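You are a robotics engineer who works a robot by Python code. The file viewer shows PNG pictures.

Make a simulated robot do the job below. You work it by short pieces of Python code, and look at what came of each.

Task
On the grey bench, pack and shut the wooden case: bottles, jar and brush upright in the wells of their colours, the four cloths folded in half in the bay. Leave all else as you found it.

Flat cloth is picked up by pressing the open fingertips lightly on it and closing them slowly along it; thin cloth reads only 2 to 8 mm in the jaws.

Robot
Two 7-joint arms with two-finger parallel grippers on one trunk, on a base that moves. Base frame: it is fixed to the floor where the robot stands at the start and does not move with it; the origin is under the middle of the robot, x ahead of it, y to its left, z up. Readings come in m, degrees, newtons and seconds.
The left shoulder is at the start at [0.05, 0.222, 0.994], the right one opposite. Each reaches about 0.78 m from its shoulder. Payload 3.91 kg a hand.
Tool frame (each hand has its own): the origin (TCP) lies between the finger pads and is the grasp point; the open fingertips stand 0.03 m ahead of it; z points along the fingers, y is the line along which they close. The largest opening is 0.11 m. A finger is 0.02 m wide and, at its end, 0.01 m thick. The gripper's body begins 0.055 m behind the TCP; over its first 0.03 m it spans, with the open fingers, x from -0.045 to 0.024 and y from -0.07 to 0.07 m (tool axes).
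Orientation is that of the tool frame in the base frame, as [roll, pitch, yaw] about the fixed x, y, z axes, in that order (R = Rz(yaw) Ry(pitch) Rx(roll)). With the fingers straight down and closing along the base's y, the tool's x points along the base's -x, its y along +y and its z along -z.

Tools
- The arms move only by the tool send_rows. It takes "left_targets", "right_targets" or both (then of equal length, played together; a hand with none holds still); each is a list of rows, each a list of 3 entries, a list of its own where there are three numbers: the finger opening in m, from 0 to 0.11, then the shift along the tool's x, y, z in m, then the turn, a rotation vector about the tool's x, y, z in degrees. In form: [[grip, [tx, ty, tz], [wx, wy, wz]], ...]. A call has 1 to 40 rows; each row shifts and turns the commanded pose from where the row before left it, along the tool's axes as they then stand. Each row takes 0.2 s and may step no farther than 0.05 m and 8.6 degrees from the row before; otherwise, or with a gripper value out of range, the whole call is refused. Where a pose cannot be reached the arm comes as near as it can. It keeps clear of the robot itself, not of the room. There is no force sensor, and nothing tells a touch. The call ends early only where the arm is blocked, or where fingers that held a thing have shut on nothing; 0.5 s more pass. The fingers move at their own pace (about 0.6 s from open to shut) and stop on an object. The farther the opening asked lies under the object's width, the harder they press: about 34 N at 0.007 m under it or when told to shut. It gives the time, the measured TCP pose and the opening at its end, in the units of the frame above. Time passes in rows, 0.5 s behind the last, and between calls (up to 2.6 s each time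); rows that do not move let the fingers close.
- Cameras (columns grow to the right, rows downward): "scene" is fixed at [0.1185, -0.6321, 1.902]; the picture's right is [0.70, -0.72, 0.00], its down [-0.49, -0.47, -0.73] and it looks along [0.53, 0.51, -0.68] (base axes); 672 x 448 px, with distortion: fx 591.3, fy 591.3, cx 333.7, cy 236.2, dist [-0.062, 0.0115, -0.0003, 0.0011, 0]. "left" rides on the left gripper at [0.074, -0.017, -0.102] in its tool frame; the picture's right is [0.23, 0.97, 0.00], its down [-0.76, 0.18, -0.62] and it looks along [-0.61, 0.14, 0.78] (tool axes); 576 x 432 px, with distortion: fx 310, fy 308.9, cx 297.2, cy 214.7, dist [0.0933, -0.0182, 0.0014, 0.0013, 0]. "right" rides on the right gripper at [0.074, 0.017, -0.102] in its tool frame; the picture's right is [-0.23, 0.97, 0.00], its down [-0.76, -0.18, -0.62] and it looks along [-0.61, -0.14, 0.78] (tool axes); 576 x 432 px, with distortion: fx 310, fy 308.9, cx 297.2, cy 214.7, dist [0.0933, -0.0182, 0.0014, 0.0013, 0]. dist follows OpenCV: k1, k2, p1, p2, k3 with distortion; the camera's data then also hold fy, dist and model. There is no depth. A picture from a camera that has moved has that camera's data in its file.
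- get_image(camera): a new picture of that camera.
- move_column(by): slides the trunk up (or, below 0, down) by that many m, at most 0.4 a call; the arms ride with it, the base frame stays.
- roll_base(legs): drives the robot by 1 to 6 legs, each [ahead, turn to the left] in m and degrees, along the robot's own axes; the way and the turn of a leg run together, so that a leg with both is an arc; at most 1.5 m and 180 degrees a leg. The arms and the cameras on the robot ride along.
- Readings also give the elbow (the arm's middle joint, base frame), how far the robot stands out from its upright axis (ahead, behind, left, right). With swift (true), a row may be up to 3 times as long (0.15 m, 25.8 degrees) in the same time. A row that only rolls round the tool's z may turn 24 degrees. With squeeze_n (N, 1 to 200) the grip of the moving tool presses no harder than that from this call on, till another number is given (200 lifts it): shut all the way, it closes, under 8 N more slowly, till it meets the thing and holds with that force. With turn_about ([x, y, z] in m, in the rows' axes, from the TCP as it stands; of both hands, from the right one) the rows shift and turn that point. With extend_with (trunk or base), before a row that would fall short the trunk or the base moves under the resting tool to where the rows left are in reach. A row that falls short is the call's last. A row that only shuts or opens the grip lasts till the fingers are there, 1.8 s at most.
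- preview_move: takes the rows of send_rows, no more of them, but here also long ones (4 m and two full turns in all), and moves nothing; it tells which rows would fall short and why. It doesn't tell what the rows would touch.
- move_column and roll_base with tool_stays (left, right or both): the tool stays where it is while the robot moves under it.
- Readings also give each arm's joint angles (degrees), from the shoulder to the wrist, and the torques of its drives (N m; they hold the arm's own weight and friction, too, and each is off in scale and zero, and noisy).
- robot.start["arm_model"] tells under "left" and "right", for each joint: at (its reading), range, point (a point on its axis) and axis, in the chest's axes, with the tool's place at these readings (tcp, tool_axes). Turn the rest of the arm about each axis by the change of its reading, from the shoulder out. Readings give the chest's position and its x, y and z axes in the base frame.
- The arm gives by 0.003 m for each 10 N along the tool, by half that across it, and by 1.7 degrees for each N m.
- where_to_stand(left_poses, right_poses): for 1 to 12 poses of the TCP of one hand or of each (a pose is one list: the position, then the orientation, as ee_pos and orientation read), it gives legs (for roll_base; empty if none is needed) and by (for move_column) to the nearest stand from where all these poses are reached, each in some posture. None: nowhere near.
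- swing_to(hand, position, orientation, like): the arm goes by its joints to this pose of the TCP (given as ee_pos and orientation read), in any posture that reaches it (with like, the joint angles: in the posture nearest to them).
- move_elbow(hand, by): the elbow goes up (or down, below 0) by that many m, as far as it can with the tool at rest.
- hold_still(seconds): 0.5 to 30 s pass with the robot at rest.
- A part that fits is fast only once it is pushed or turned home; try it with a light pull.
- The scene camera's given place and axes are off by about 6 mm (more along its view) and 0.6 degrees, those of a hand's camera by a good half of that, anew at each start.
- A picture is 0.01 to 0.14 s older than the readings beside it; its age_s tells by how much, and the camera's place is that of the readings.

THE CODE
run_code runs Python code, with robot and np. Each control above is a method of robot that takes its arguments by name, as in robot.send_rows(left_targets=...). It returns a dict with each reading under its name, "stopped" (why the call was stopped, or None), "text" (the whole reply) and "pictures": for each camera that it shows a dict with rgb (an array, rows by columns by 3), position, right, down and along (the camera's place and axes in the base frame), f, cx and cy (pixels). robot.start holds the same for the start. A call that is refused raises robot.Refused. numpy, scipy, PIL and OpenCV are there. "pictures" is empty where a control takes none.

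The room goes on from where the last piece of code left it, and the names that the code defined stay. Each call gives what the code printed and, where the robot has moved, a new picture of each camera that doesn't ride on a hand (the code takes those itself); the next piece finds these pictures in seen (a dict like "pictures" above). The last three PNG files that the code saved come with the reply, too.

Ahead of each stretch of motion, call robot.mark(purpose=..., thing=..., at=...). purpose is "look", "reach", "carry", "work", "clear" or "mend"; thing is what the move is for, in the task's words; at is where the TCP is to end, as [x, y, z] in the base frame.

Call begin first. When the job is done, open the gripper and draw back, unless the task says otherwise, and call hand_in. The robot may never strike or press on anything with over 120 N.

Request:
begin()

```text
The code runs in /workdir/runs/start0.
clock: 0.0
left_ee_pos: [0.5066, 0.0968, 1.0843]
left_orientation: [-180.0, 0.0, 180.0]
left_finger_gap: 0.11
left_joint angles: [136.2, 5.7, -127.5, 48.4, -37.3, 101.8, -147.5]
left_joint torques: [12.71, 0.77, 3.19, -3.33, 0.02, -0.12, -0.02]
left_elbow: [0.265, 0.236, 1.2]
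right_ee_pos: [0.3733, -0.2787, 1.1164]
right_orientation: [-180.0, 0.1, 179.9]
right_finger_gap: 0.11
right_joint angles: [-16.2, 139.6, 43.3, 86.7, -42.0, 105.3, -149.8]
right_joint torques: [8.47, 4.86, 3.65, -3.12, 0.03, -0.02, 0.0]
right_elbow: [0.13, -0.405, 1.216]
trunk travel left (down, up): [-0.236, 0.247]
robot x, y, heading: [-0.0005, -0.0004, -0.0]
stands out: [0.55, 0.29, 0.31, 0.48]
chest position: [-0.0, -0.0, 0.9935]
chest axes: [[1.0, 0.0, 0.0], [0.0, 1.0, 0.0], [0.0, 0.0, 1.0]]
at 0 s; pictures: scene
```

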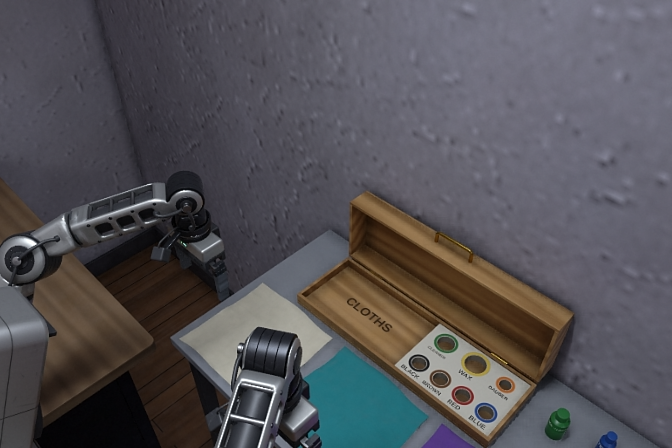

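```python
from PIL import Image
import json
print(robot.start.keys())
print(robot.start['text'] if 'text' in robot.start else '')
print(robot.start['arm_model'])
for c in ['scene','left','right']:
    r=robot.get_image(camera=c)
    p=r['pictures'][c]
    print(c,{k:v for k,v in p.items() if k!='rgb'})
    im=Image.fromarray(p['rgb'])
    im=im.resize((im.width*2,im.height*2),Image.LANCZOS)
    im.save(f'{c}.png')
```

```text
dict_keys(['stopped', 'text', 'clock', 'left_ee_pos', 'left_orientation', 'left_finger_gap', 'left_joint angles', 'left_joint torques', 'left_elbow', 'right_ee_pos', 'right_orientation', 'right_finger_gap', 'right_joint angles', 'right_joint torques', 'right_elbow', 'trunk travel left (down, up)', 'robot x, y, heading', 'stands out', 'chest position', 'chest axes', 'pictures', 'arm_model'])
clock: 0.0
left_ee_pos: [0.5066, 0.0968, 1.0843]
left_orientation: [-180.0, 0.0, 180.0]
left_finger_gap: 0.11
left_joint angles: [136.2, 5.7, -127.5, 48.4, -37.3, 101.8, -147.5]
left_joint torques: [12.71, 0.77, 3.19, -3.33, 0.02, -0.12, -0.02]
left_elbow: [0.265, 0.236, 1.2]
right_ee_pos: [0.3733, -0.2787, 1.1164]
right_orientation: [-180.0, 0.1, 179.9]
right_finger_gap: 0.11
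right_joint angles: [-16.2, 139.6, 43.3, 86.7, -42.0, 105.3, -149.8]
right_joint torques: [8.47, 4.86, 3.65, -3.12, 0.03, -0.02, 0.0]
right_elbow: [0.13, -0.405, 1.216]
trunk travel left (down, up): [-0.236, 0.247]
robot x, y, heading: [-0.0005, -0.0004, -0.0]
stands out: [0.55, 0.29, 0.31, 0.48]
chest position: [-0.0, -0.0, 0.9935]
chest axes: [[1.0, 0.0, 0.0], [0.0, 1.0, 0.0], [0.0, 0.0, 1.0]]
{'left': {'at': [136.2, 5.69, -127.47, 48.43, -37.32, 101.77, -147.54], 'range': [[-66.0, 170.0], [-23.0, 147.0], [-147.0, 147.0], [2.0, 144.0], [-164.0, 164.0], [-115.0, 115.0], [-172.0, 172.0]], 'point': [[0.05, 0.1578, 0.0], [0.05, 0.2222, 0.0], [0.1115, 0.2311, 0.0641], [0.2648, 0.2359, 0.2065], [0.3447, 0.1995, 0.2408], [0.5065, 0.0967, 0.2808], [0.5066, 0.0967, 0.2258]], 'axis': [[0.0, -1.0, 0.0], [-0.7218, 0.0, 0.6921], [-0.6887, -0.0991, -0.7182], [0.5311, 0.6054, -0.5928], [-0.8262, 0.5251, -0.204], [0.5362, 0.8441, 0.0009], [-0.0004, -0.0008, 1.0]], 'slides': [False, False, False, False, False, False, False], 'tcp': [0.5066, 0.0968, 0.0908], 'tool_axes': [[-1.0, -0.0006, -0.0004], [-0.0006, 1.0, 0.0008], [0.0004, 0.0008, -1.0]]}, 'right': {'at': [-16.18, 139.6, 43.28, 86.72, -41.95, 105.3, -149.78], 'range': [[-66.0, 170.0], [-23.0, 147.0], [-147.0, 147.0], [2.0, 144.0], [-164.0, 164.0], [-115.0, 115.0], [-172.0, 172.0]], 'point': [[0.05, -0.1578, 0.0], [0.05, -0.2222, 0.0], [0.0689, -0.2801, 0.0653], [0.1296, -0.4047, 0.2221], [0.2098, -0.3736, 0.2609], [0.373, -0.2788, 0.3129], [0.3731, -0.2788, 0.2579]], 'axis': [[0.0, -1.0, 0.0], [-0.9604, 0.0, 0.2787], [0.2122, -0.6481, 0.7314], [-0.5269, 0.5544, 0.6442], [0.8338, 0.4842, 0.2653], [-0.5021, 0.8648, -0.0005], [0.0015, 0.0003, -1.0]], 'slides': [False, False, False, False, False, False, False], 'tcp': [0.3733, -0.2787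, 0.1229], 'tool_axes': [[-1.0, 0.0015, -0.0015], [0.0015, 1.0, 0.0003], [0.0015, 0.0003, -1.0]]}}
scene {'position': array([ 0.1185, -0.6321,  1.902 ]), 'right': array([ 0.6957, -0.7183,  0.    ]), 'down': array([-0.4875, -0.4722, -0.7344]), 'along': array([ 0.5276,  0.511 , -0.6787]), 'f': 591.3, 'cx': 333.7, 'cy': 236.2, 'fy': 591.3, 'dist': array([-0.062 ,  0.0115, -0.0003,  0.0011,  0.    ]), 'model': 'radial', 'age_s': 0.095}
left {'position': array([0.4324, 0.0801, 1.1863]), 'right': array([-0.2276,  0.9737,  0.001 ]), 'down': array([0.761 , 0.1772, 0.624 ]), 'along': array([ 0.6075,  0.1428, -0.7813]), 'f': 310.0, 'cx': 297.2, 'cy': 214.7, 'fy': 308.9, 'dist': array([ 0.0933, -0.0182,  0.0014,  0.0013,  0.    ]), 'model': 'radial', 'age_s': 0.043}
right {'position': array([ 0.2993, -0.2612,  1.2183]), 'right': array([0.2289, 0.9735, 0.001 ]), 'down': array([ 0.76  , -0.1793,  0.6247]), 'along': array([ 0.6083, -0.1422, -0.7809]), 'f': 310.0, 'cx': 297.2, 'cy': 214.7, 'fy': 308.9, 'dist': array([ 0.0933, -0.0182,  0.0014,  0.0013,  0.    ]), 'model': 'radial', 'age_s': 0.018}
at 0 s; pictures: scene.png, left.png, right.png
```

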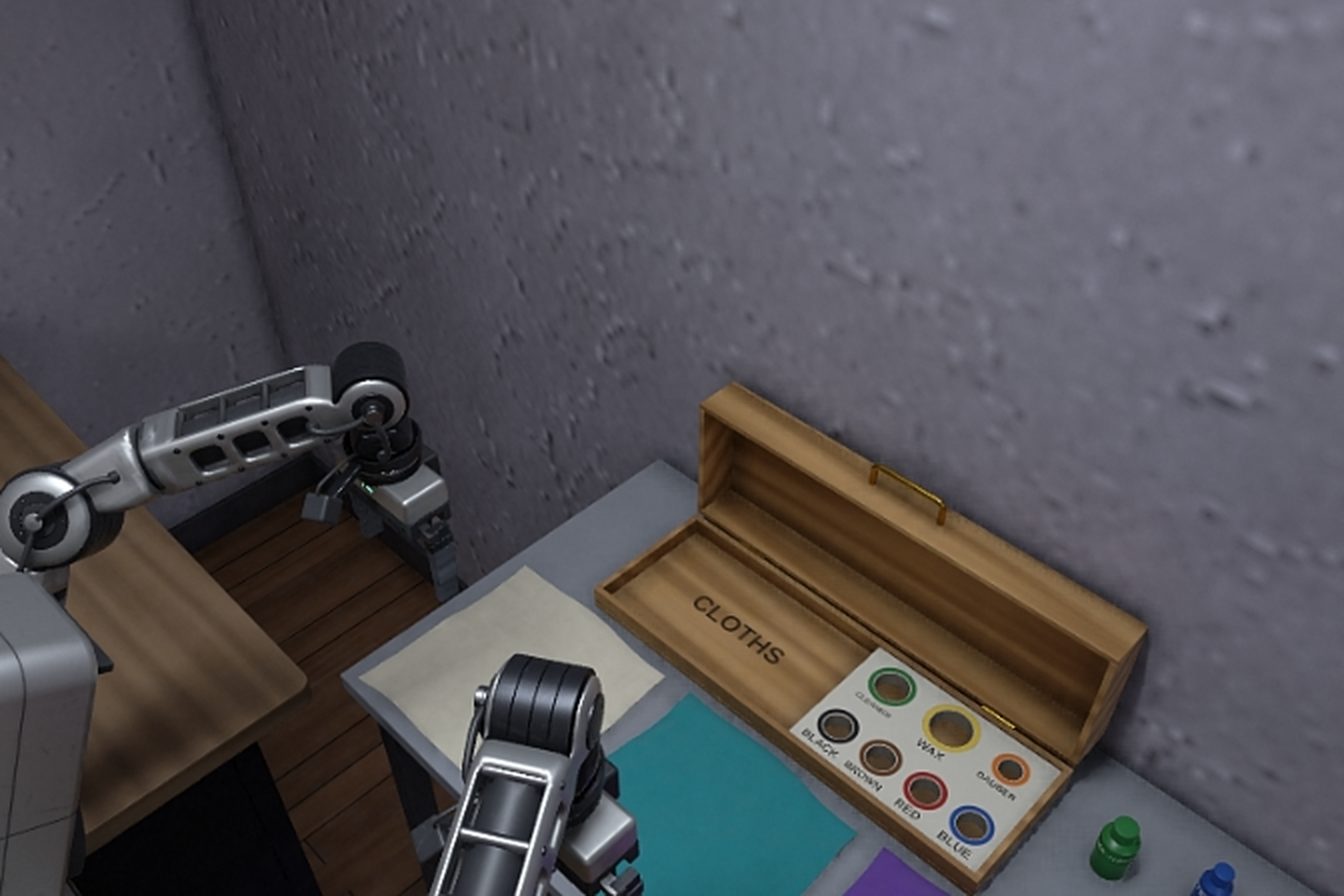

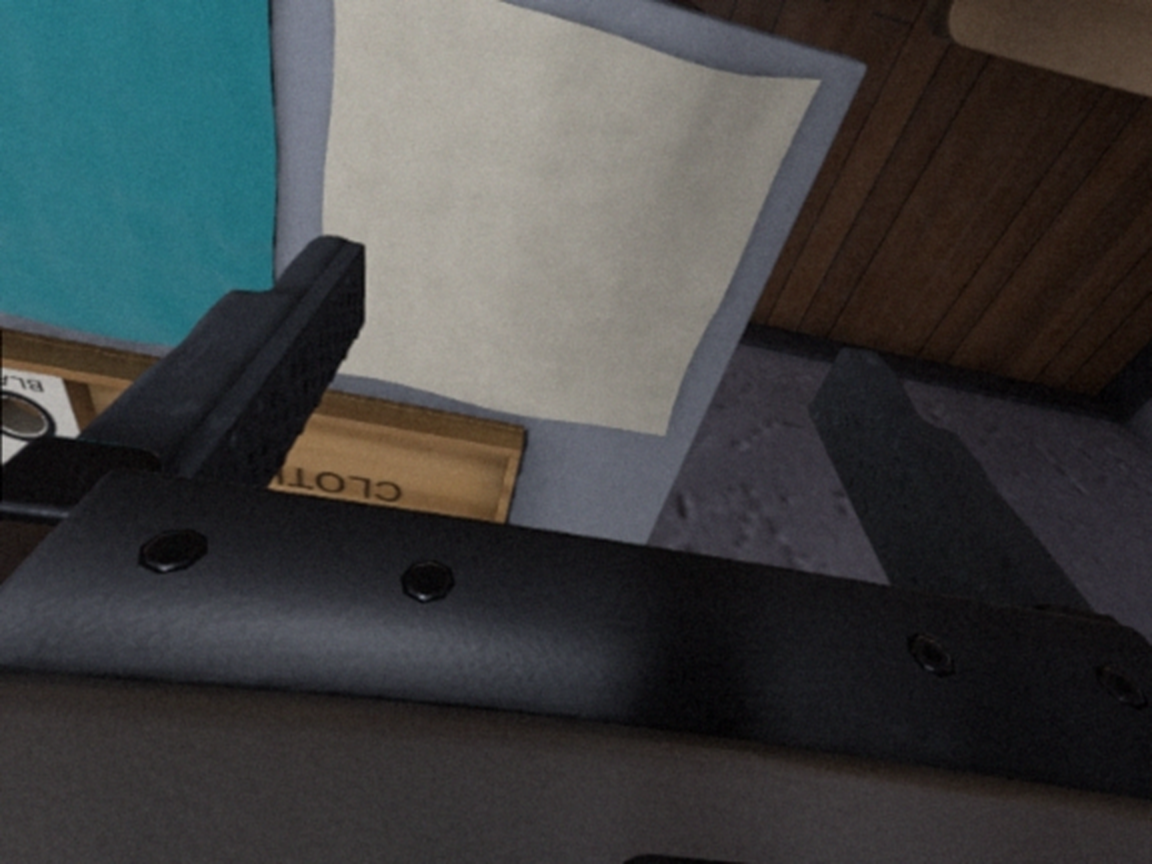

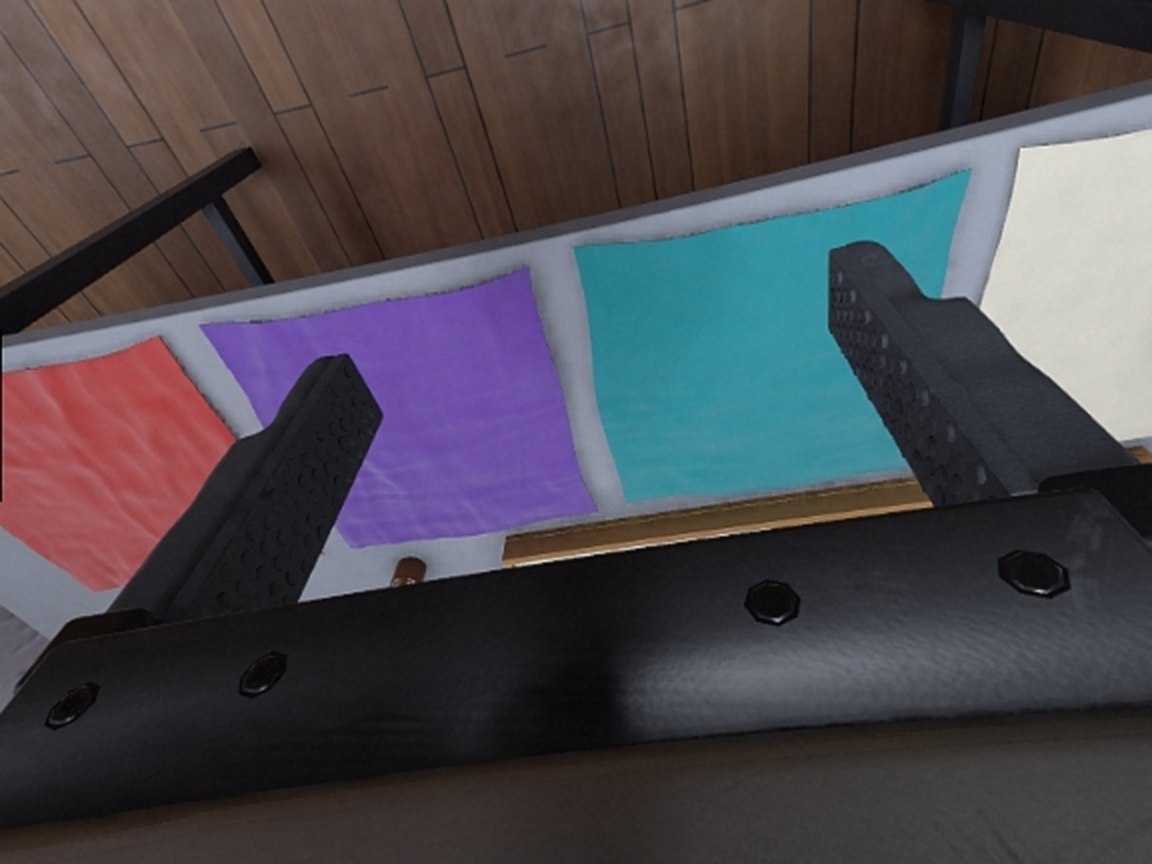

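```python
import cv2
from scipy.spatial.transform import Rotation as Rot
np.set_printoptions(precision=4,suppress=True,linewidth=150)
def Kof(p): return np.array([[p['f'],0,p['cx']],[0,p.get('fy',p['f']),p['cy']],[0,0,1.]])
def Rof(p): return np.array([p['right'],p['down'],p['along']]).T
def ray(p,uv):
    n=cv2.undistortPointsIter(np.array(uv,float).reshape(-1,1,2),Kof(p),np.array(p['dist'],float),None,None,(3,50,1e-9)).reshape(2)
    d=Rof(p)@np.array([n[0],n[1],1.]); return np.array(p['position']),d/np.linalg.norm(d)
def onz(p,uv,z):
    o,d=ray(p,uv); return o+d*(z-o[2])/d[2]
def onplane(p,uv,ax,val):
    o,d=ray(p,uv); return o+d*(val-o[ax])/d[ax]
def proj(p,X):
    X=np.array(X,float).reshape(-1,3)
    c=(X-p['position'])@Rof(p)
    uv,_=cv2.projectPoints(c,np.zeros(3),np.zeros(3),Kof(p),np.array(p['dist'],float))
    return uv.reshape(-1,2)
def tri(obs):
    A=np.zeros((3,3));b=np.zeros(3)
    for p,uv in obs:
        o,d=ray(p,uv);M=np.eye(3)-np.outer(d,d);A+=M;b+=M@o
    X=np.linalg.solve(A,b)
    return X,[float(np.round(np.linalg.norm(np.cross(X-ray(p,uv)[0],ray(p,uv)[1])),4)) for p,uv in obs]
def pic(c): return robot.get_image(camera=c)['pictures'][c]
def crop(p,box,s,name,grid=None,gain=1.0):
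    from PIL import ImageDraw
    a=p['rgb']
    if gain!=1.0: a=(255*(a/255.)**(1/gain)).astype(np.uint8)
    im=Image.fromarray(a).crop(box).resize((int((box[2]-box[0])*s),int((box[3]-box[1])*s)),Image.BICUBIC)
    if grid:
        d=ImageDraw.Draw(im)
        for x in range((box[0]//grid+1)*grid,box[2],grid):
            X=(x+.5-box[0])*s; d.line([(X,0),(X,8)],fill=(255,255,0)); d.text((X+2,8),str(x),fill=(255,255,0))
            for y in range((box[1]//grid+1)*grid,box[3],grid):
                Y=(y+.5-box[1])*s; d.ellipse([X-1,Y-1,X+1,Y+1],fill=(255,255,0))
        for y in range((box[1]//grid+1)*grid,box[3],grid):
            Y=(y+.5-box[1])*s; d.line([(0,Y),(8,Y)],fill=(255,255,0)); d.text((10,Y-5),str(y),fill=(255,255,0))
    im.save(name)
S0,L0,R0=pic('scene'),pic('left'),pic('right')
h=lambda u,v:((u-.5)/2,(v-.5)/2)
print('cream far-left',tri([(S0,h(526,566)),(L0,h(667,435))]))
print('cream near-left',tri([(S0,h(359,677)),(L0,h(820,79))]))
print('bench near-left',tri([(S0,h(342,675)),(L0,h(866,66))]))
print('teal far right',tri([(S0,h(857,833)),(R0,h(626,503))]))
print('purple far left',tri([(S0,h(884,848)),(R0,h(597,511))]))
print('case top fl',tri([(S0,h(596,591)),(L0,h(525,448))]))
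crop(S0,(280,180,672,448),4,'a.png',grid=20)
```

```text
cream far-left (array([0.728 , 0.2096, 0.7953]), [0.0002, 0.0002])
cream near-left (array([0.4714, 0.2112, 0.8026]), [0.0016, 0.0016])
bench near-left (array([0.4619, 0.2351, 0.7937]), [0.0017, 0.0017])
teal far right (array([ 0.7128, -0.3281,  0.806 ]), [0.0002, 0.0002])
purple far left (array([ 0.72  , -0.3578,  0.803 ]), [0.0003, 0.0003])
case top fl (array([0.7469, 0.0984, 0.8197]), [0.0003, 0.0003])
at 0 s; pictures: a.png
```

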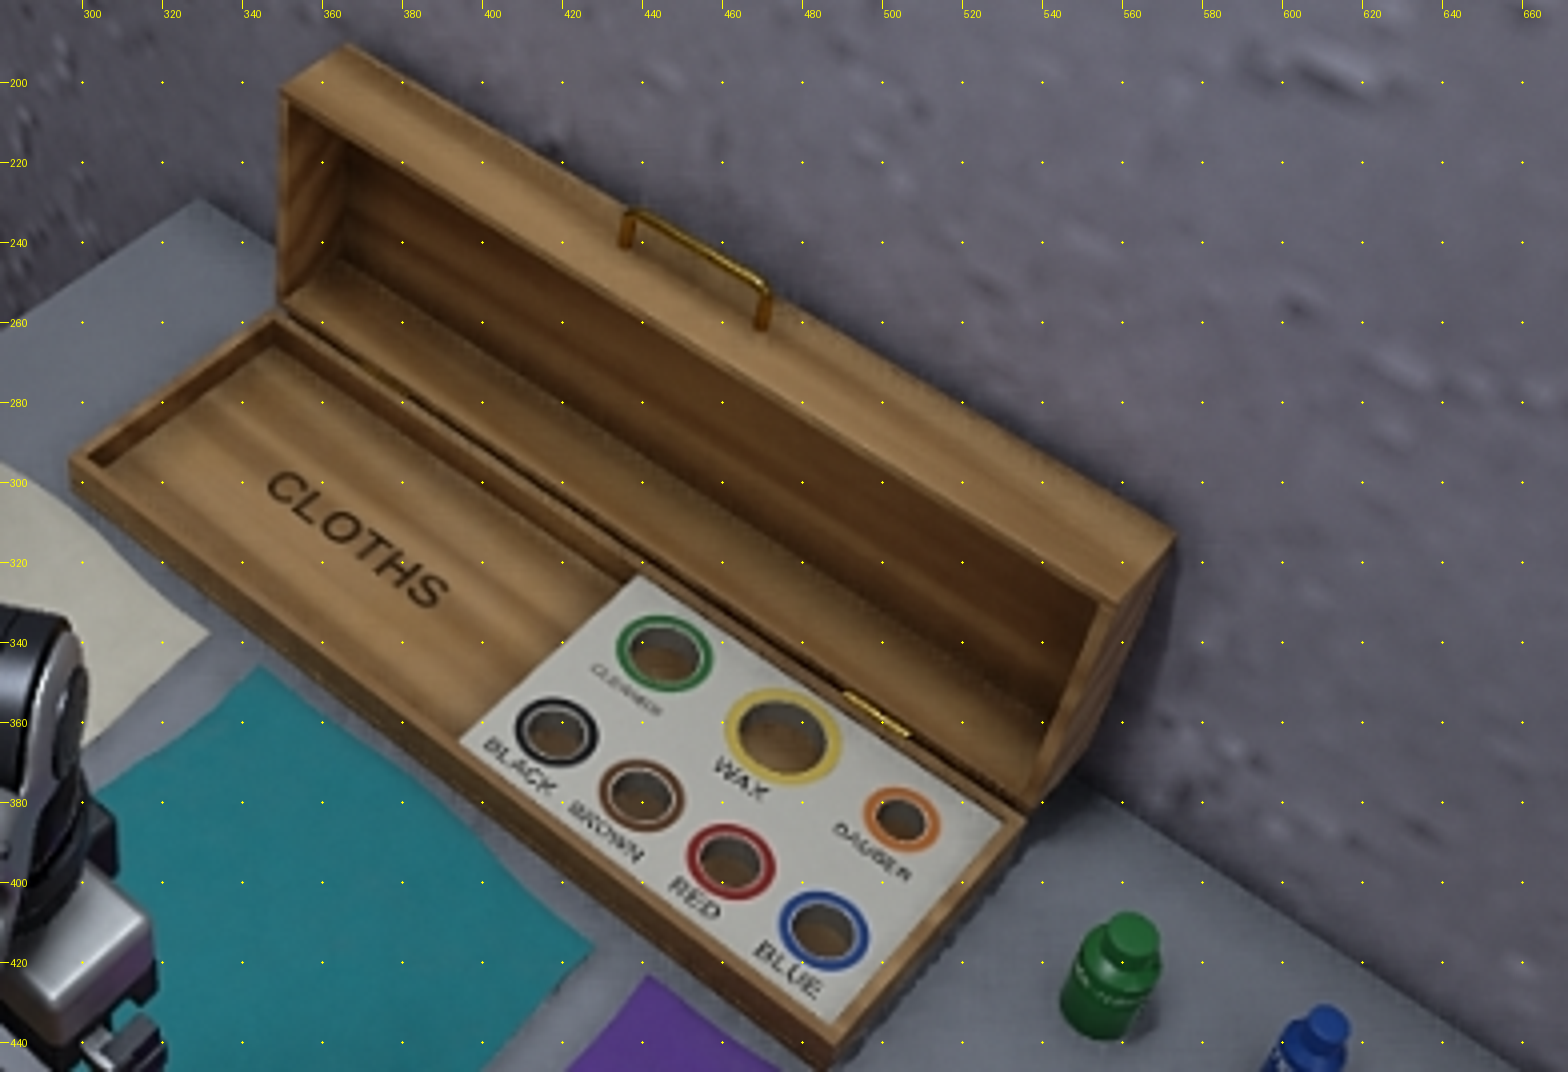

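```python
ZT=0.798
for n,uv in dict(fl=(296.5,294.5),bl=(348,257),br=(535,384),fr=(487,441),div_f=(394,365),div_b=(439,323),green=(445.5,343),wax=(475,363.5),daub=(505,384),black=(418.5,362.5),brown=(440,378),red=(462,394.5),blue=(485.5,412)).items():
    print(n,onz(S0,uv,0.825))
for n,uv in dict(benchbl=(329,229),benchfl=(171,337),benchb=(660,445),greenbot=(555,430),creamfr=(332,338),tealfl=(344,346)).items(): print(n,onz(S0,uv,ZT))
for n,uv in dict(lid_l=(349.5,202),lid_r=(558,331),h1=(436,241),h2=(470,261)).items():
    print(n,[onplane(S0,uv,0,x) for x in (0.93,0.95,0.97,1.0)])
print('right')
for n,uv in dict(t_nl=(970,169),t_nr=(574,246),t_fr=(626,503),p_nl=(530,267),p_nr=(200,324),p_fl=(597,511),p_fr=(352,548),r_nl=(160,336),r_fr=(95,591),c_nr=(1019,148),brown=(410,570),casefr=(504,540)).items(): print(n,onz(R0,h(*uv),ZT))
for n,uv in dict(c_nl=(820,79),c_fl=(667,435)).items(): print(n,onz(L0,h(*uv),ZT))
```

```text
fl [0.7431 0.0986 0.825 ]
bl [0.9245 0.0971 0.825 ]
br [ 0.9206 -0.4517  0.825 ]
fr [ 0.7388 -0.4509  0.825 ]
div_f [ 0.7501 -0.2031  0.825 ]
div_b [ 0.9124 -0.2034  0.825 ]
green [ 0.8762 -0.2486  0.825 ]
wax [ 0.8759 -0.3286  0.825 ]
daub [ 0.8763 -0.405   0.825 ]
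black [ 0.7923 -0.2375  0.825 ]
brown [ 0.7927 -0.2956  0.825 ]
red [ 0.7918 -0.3535  0.825 ]
blue [ 0.791  -0.4125  0.825 ]
benchbl [0.9888 0.2291 0.798 ]
benchfl [0.4628 0.2308 0.798 ]
benchb [ 0.9883 -0.7093  0.798 ]
greenbot [ 0.8714 -0.5348  0.798 ]
creamfr [ 0.7237 -0.0404  0.798 ]
tealfl [ 0.7264 -0.0762  0.798 ]
lid_l [array([0.93  , 0.1013, 1.0031]), array([0.95  , 0.1194, 0.981 ]), array([0.97  , 0.1375, 0.9588]), array([1.    , 0.1646, 0.9256])]
lid_r [array([ 0.93  , -0.451 ,  0.9967]), array([ 0.95  , -0.4466,  0.9744]), array([ 0.97  , -0.4421,  0.9521]), array([ 1.    , -0.4354,  0.9186])]
h1 [array([ 0.93  , -0.1499,  1.0394]), array([ 0.95  , -0.1381,  1.0182]), array([ 0.97  , -0.1262,  0.9969]), array([ 1.    , -0.1084,  0.965 ])]
h2 [array([ 0.93  , -0.2371,  1.0398]), array([ 0.95  , -0.2273,  1.0185]), array([ 0.97  , -0.2176,  0.9973]), array([ 1.    , -0.203 ,  0.9654])]
right
t_nl [ 0.4752 -0.06    0.798 ]
t_nr [ 0.4629 -0.3142  0.798 ]
t_fr [ 0.721  -0.3294  0.798 ]
p_nl [ 0.4707 -0.3486  0.798 ]
p_nr [ 0.4609 -0.5997  0.798 ]
p_fl [ 0.7253 -0.3589  0.798 ]
p_fr [ 0.7189 -0.6103  0.798 ]
r_nl [ 0.4638 -0.6337  0.798 ]
r_fr [ 0.715  -0.8868  0.798 ]
c_nr [ 0.4697 -0.034   0.798 ]
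brown [ 0.7652 -0.5687  0.798 ]
casefr [ 0.7442 -0.4594  0.798 ]
c_nl [0.4704 0.2136 0.798 ]
c_fl [0.7263 0.2088 0.798 ]
at 0 s; pictures: none, as the robot has not moved
```

```python
for n,uv in dict(footR_end=(250,150),footR_mid=(210,195),footR_0=(0,305),legR_top=(262,282),footL_a=(935,0),footL_b=(1152,50),legL_bot=(972,15),legL_top=(958,128)).items():
    print(n,[onz(R0,h(*uv),z) for z in (0.0,0.1,0.2,0.4)])
for n,uv in dict(tabcorner=(305,685),tab_a=(90,840),tab_b=(0,355)).items():
    print(n,[onz(S0,h(*uv),z) for z in (0.6,0.7,0.75,0.8)])
print(tri([(S0,h(305,683)),(L0,h(950,35))]))
crop(R0,(0,0,576,200),2.5,'a.png',grid=40,gain=1.8)
crop(S0,(0,220,300,448),4,'b.png',grid=20,gain=1.8)
crop(L0,(280,0,576,230),3,'c.png',grid=40,gain=1.8)
```

```text
footR_end [array([ 0.4763, -0.9384,  0.    ]), array([ 0.4618, -0.8828,  0.1   ]), array([ 0.4473, -0.8272,  0.2   ]), array([ 0.4182, -0.7161,  0.4   ])]
footR_mid [array([ 0.5317, -1.0554,  0.    ]), array([ 0.5126, -0.9902,  0.1   ]), array([ 0.4935, -0.925 ,  0.2   ]), array([ 0.4554, -0.7947,  0.4   ])]
footR_0 [array([ 0.6456, -1.5958,  0.    ]), array([ 0.6172, -1.4863,  0.1   ]), array([ 0.5888, -1.3767,  0.2   ]), array([ 0.5319, -1.1576,  0.4   ])]
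legR_top [array([ 0.7078, -1.0624,  0.    ]), array([ 0.6743, -0.9966,  0.1   ]), array([ 0.6407, -0.9308,  0.2   ]), array([ 0.5737, -0.7993,  0.4   ])]
footL_a [array([0.5297, 0.23  , 0.    ]), array([0.5108, 0.1897, 0.1   ]), array([0.4919, 0.1494, 0.2   ]), array([0.4541, 0.0688, 0.4   ])]
footL_b [array([0.6891, 0.565 , 0.    ]), array([0.6571, 0.4972, 0.1   ]), array([0.6251, 0.4294, 0.2   ]), array([0.5611, 0.2938, 0.4   ])]
legL_bot [array([0.5649, 0.2876, 0.    ]), array([0.5431, 0.2426, 0.1   ]), array([0.5213, 0.1975, 0.2   ]), array([0.4777, 0.1074, 0.4   ])]
legL_top [array([0.7312, 0.2916, 0.    ]), array([0.6958, 0.2462, 0.1   ]), array([0.6603, 0.2009, 0.2   ]), array([0.5894, 0.1101, 0.4   ])]
tabcorner [array([0.4778, 0.4075, 0.6   ]), array([0.4502, 0.3276, 0.7   ]), array([0.4364, 0.2877, 0.75  ]), array([0.4226, 0.2478, 0.8   ])]
tab_a [array([0.1544, 0.3963, 0.6   ]), array([0.1516, 0.3173, 0.7   ]), array([0.1502, 0.2778, 0.75  ]), array([0.1489, 0.2383, 0.8   ])]
tab_b [array([0.4969, 1.4671, 0.6   ]), array([0.4678, 1.3058, 0.7   ]), array([0.4533, 1.2252, 0.75  ]), array([0.4388, 1.1446, 0.8   ])]
(array([0.4404, 0.2961, 0.7424]), [0.0003, 0.0003])
at 0 s; pictures: a.png, b.png, c.png
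```

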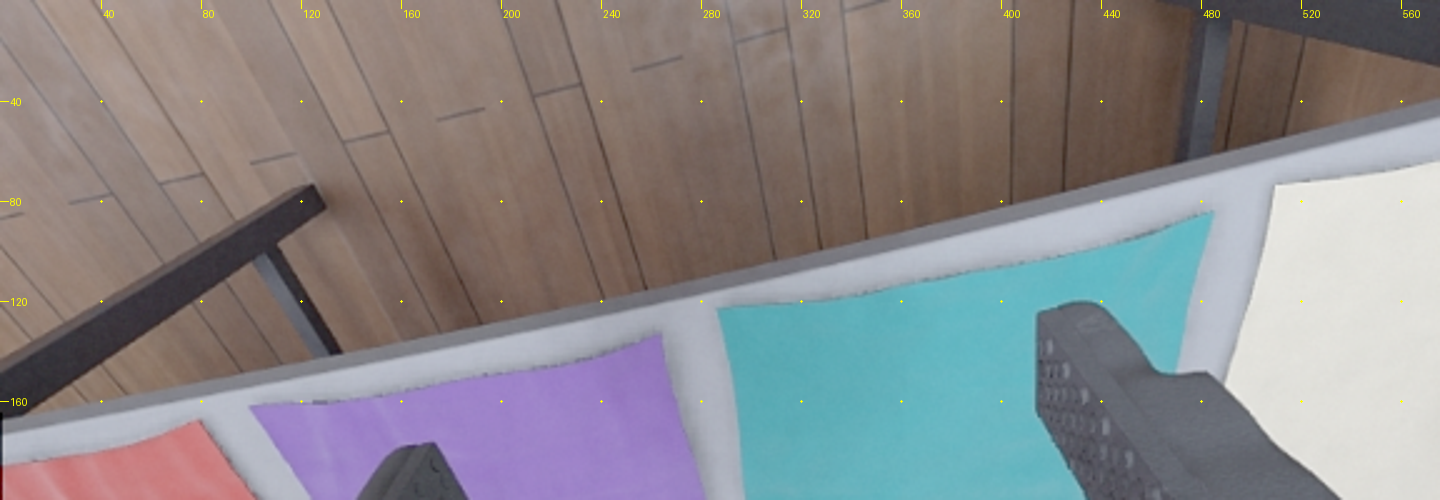

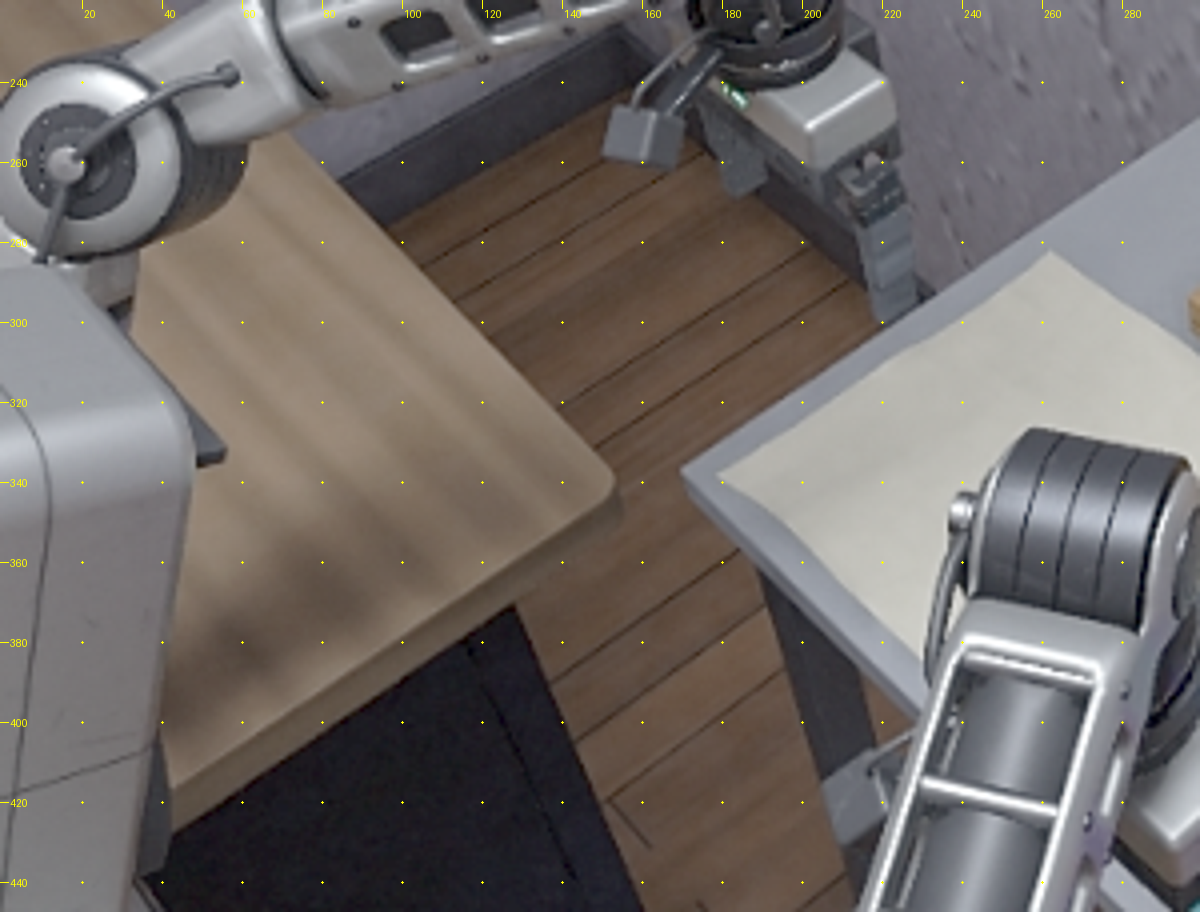

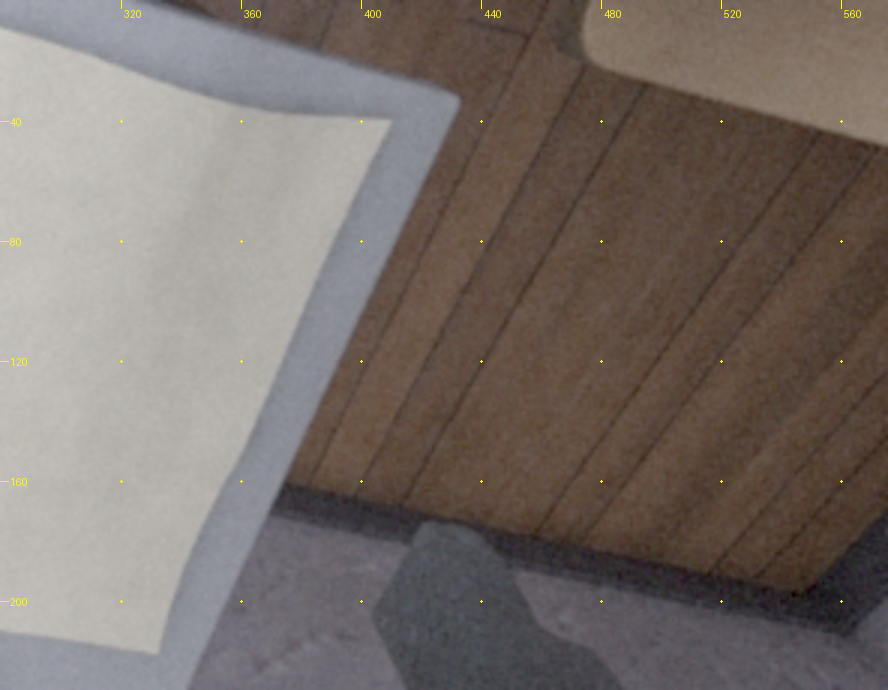

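```python
robot.mark(purpose="reach",thing="cloths (turn the hands toward the pinch)",at=[0.5066,0.0968,1.0843])
r=robot.send_rows(left_targets=[[0.05,[0,0,0],[0,0,-22.5]]]*8,right_targets=[[0.05,[0,0,0],[0,0,22.5]]]*8)
print(r['text'])
L1,R1=pic('left'),pic('right')
crop(L1,(0,0,576,432),2,'a.png',grid=40,gain=1.6)
crop(R1,(0,0,576,432),2,'b.png',grid=40,gain=1.4)
```

```text
clock: 2.2
left_ee_pos: [0.507, 0.0966, 1.084]
left_orientation: [179.9, 0.0, 0.1]
left_finger_gap: 0.0499
left_joint angles: [137.2, 4.8, -130.8, 48.3, -34.2, 100.9, 31.3]
left_joint torques: [13.28, 1.52, 3.04, -3.5, -0.07, -0.22, 0.03]
left_elbow: [0.262, 0.232, 1.203]
right_ee_pos: [0.3735, -0.2791, 1.1163]
right_orientation: [-179.8, 0.0, -0.1]
right_finger_gap: 0.0503
right_joint angles: [-13.5, 141.9, 38.1, 86.6, -39.1, 103.2, 27.6]
right_joint torques: [8.37, 4.43, 3.65, -3.01, -0.01, -0.08, -0.08]
right_elbow: [0.122, -0.396, 1.225]
left joints allow a turn about the tool's z of: [210.0, -140.0]
right joints allow a turn about the tool's z of: [150.0, -210.0]
trunk travel left (down, up): [-0.236, 0.247]
robot x, y, heading: [-0.0005, -0.0004, -0.0]
stands out: [0.61, 0.29, 0.31, 0.47]
chest position: [0.0001, -0.0, 0.9935]
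chest axes: [[1.0, 0.0, -0.0001], [0.0, 1.0, 0.0], [0.0001, 0.0, 1.0]]
at 2 s; pictures: scene, a.png, b.png
```

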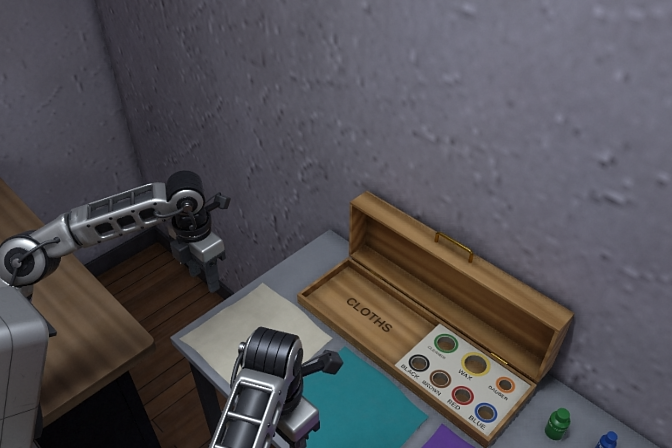

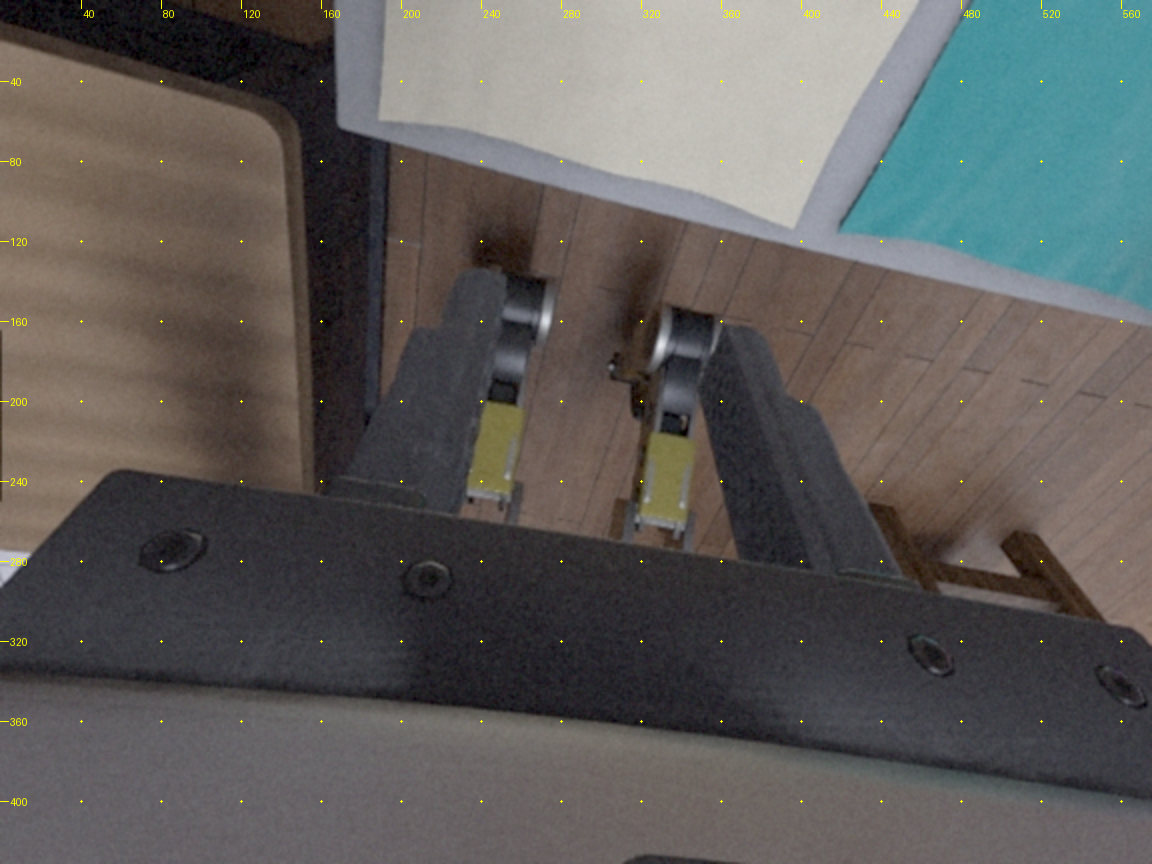

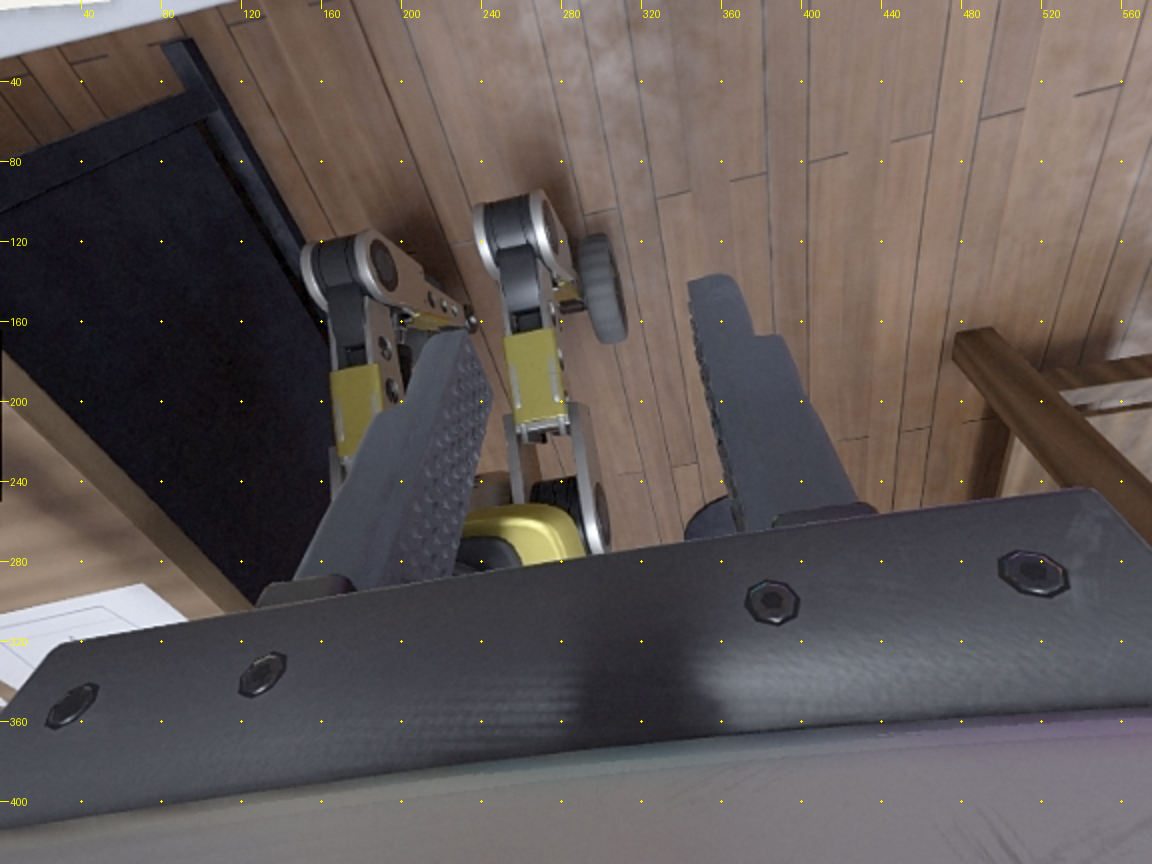

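```python
print('right knee front',tri([(L1,(344,156)),(R1,(255,100))]))
print('left knee front',tri([(L1,(261,141)),(R1,(168,120))]))
print('right yellow start',tri([(L1,(336,216)),(R1,(265,166))]))
print('right yellow end',tri([(L1,(331,260)),(R1,(270,210))]))
print('wood leg foot',tri([(L1,(439,252)),(R1,(486,165))]),tri([(L1,(508,266)),(R1,(486,165))]))
for n,uv in dict(wheel_f=(297,117),wheel_b=(306,170)).items(): print(n,[onz(R1,uv,z) for z in (0.05,0.1,0.15)])
for n,uv in dict(wood=(486,165),wood2=(576,240),wood3=(576,180),wood4=(502,215),deskfoot=(88,20),deskfoot2=(150,130),yel=(265,255),disc=(345,262)).items(): print(n,[onz(R1,uv,z) for z in (0.0,0.2,0.4,0.6,0.8,0.95)])
for n,uv in dict(wood=(439,252),wood2=(508,266),wood3=(545,310),deskfoot=(190,200)).items(): print(n,[onz(L1,uv,z) for z in (0.0,0.2,0.4)])
print('bench corner',tri([(L1,(168,62)),(L0,h(866,66))]))
print('cream nl',tri([(L1,(189,59)),(L0,h(820,79))]))
print('cream nr',tri([(L1,(397,113)),(R0,h(1019,148))]))
print('teal nl',tri([(L1,(419,115)),(R0,h(970,169))]))
crop(R1,(400,100,576,300),4,'a.png',grid=20,gain=1.4)
crop(L1,(400,200,576,340),5,'b.png',grid=20,gain=1.6)
```

```text
right knee front (array([ 0.1964, -0.1176,  0.3721]), [0.0031, 0.0031])
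left knee front (array([0.2012, 0.1231, 0.3956]), [0.0049, 0.0049])
right yellow start (array([ 0.0709, -0.1185,  0.5027]), [0.0, 0.0])
right yellow end (array([-0.0021, -0.1179,  0.6026]), [0.0019, 0.0019])
wood leg foot (array([-0.4902, -0.9763, -0.0999]), [0.007, 0.007]) (array([ 0.0195, -0.6317,  0.5651]), [0.0273, 0.0273])
wheel_f [array([ 0.0088, -0.1876,  0.05  ]), array([ 0.0275, -0.1923,  0.1   ]), array([ 0.0463, -0.1969,  0.15  ])]
wheel_b [array([-0.226 , -0.1724,  0.05  ]), array([-0.1972, -0.1777,  0.1   ]), array([-0.1684, -0.183 ,  0.15  ])]
wood [array([-0.4118, -0.9256,  0.    ]), array([-0.2708, -0.8223,  0.2   ]), array([-0.1297, -0.719 ,  0.4   ]), array([ 0.0114, -0.6158,  0.6   ]), array([ 0.1524, -0.5125,  0.8   ]), array([ 0.2582, -0.4351,  0.95  ])]
wood2 [array([-0.9693, -1.3958,  0.    ]), array([-0.7367, -1.2154,  0.2   ]), array([-0.5041, -1.0349,  0.4   ]), array([-0.2715, -0.8544,  0.6   ]), array([-0.0389, -0.674 ,  0.8   ]), array([ 0.1355, -0.5386,  0.95  ])]
wood3 [array([-0.5799, -1.2947,  0.    ]), array([-0.4112, -1.1308,  0.2   ]), array([-0.2426, -0.967 ,  0.4   ]), array([-0.0739, -0.8031,  0.6   ]), array([ 0.0947, -0.6392,  0.8   ]), array([ 0.2212, -0.5163,  0.95  ])]
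wood4 [array([-0.7209, -1.0333,  0.    ]), array([-0.5291, -0.9124,  0.2   ]), array([-0.3373, -0.7914,  0.4   ]), array([-0.1455, -0.6705,  0.6   ]), array([ 0.0463, -0.5495,  0.8   ]), array([ 0.1902, -0.4588,  0.95  ])]
deskfoot [array([0.4416, 0.4047, 0.    ]), array([0.4426, 0.2896, 0.2   ]), array([0.4435, 0.1744, 0.4   ]), array([0.4445, 0.0593, 0.6   ]), array([ 0.4454, -0.0558,  0.8   ]), array([ 0.4461, -0.1422,  0.95  ])]
deskfoot2 [array([0.067 , 0.4115, 0.    ]), array([0.1294, 0.2953, 0.2   ]), array([0.1919, 0.179 , 0.4   ]), array([0.2543, 0.0627, 0.6   ]), array([ 0.3168, -0.0535,  0.8   ]), array([ 0.3636, -0.1407,  0.95  ])]
yel [array([-0.7385,  0.1722,  0.    ]), array([-0.5438,  0.0953,  0.2   ]), array([-0.3491,  0.0183,  0.4   ]), array([-0.1544, -0.0587,  0.6   ]), array([ 0.0403, -0.1357,  0.8   ]), array([ 0.1863, -0.1934,  0.95  ])]
disc [array([-0.8946, -0.2555,  0.    ]), array([-0.6742, -0.2622,  0.2   ]), array([-0.4539, -0.269 ,  0.4   ]), array([-0.2336, -0.2757,  0.6   ]), array([-0.0133, -0.2825,  0.8   ]), array([ 0.152 , -0.2875,  0.95  ])]
wood [array([-0.4147, -0.8916,  0.    ]), array([-0.2468, -0.7219,  0.2   ]), array([-0.079 , -0.5522,  0.4   ])]
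wood2 [array([-0.4249, -1.2894,  0.    ]), array([-0.2553, -1.0526,  0.2   ]), array([-0.0857, -0.8158,  0.4   ])]
wood3 [array([-0.7159, -1.728 ,  0.    ]), array([-0.4973, -1.4172,  0.2   ]), array([-0.2786, -1.1064,  0.4   ])]
deskfoot [array([-0.3677,  0.4044,  0.    ]), array([-0.2078,  0.3555,  0.2   ]), array([-0.0478,  0.3067,  0.4   ])]
bench corner (array([0.4603, 0.2355, 0.796 ]), [0.0003, 0.0003])
cream nl (array([0.4703, 0.2124, 0.8004]), [0.0004, 0.0004])
cream nr (array([ 0.468 , -0.0376,  0.8038]), [0.0009, 0.0009])
teal nl (array([ 0.4723, -0.064 ,  0.8059]), [0.0005, 0.0005])
at 2 s; pictures: a.png, b.png
```

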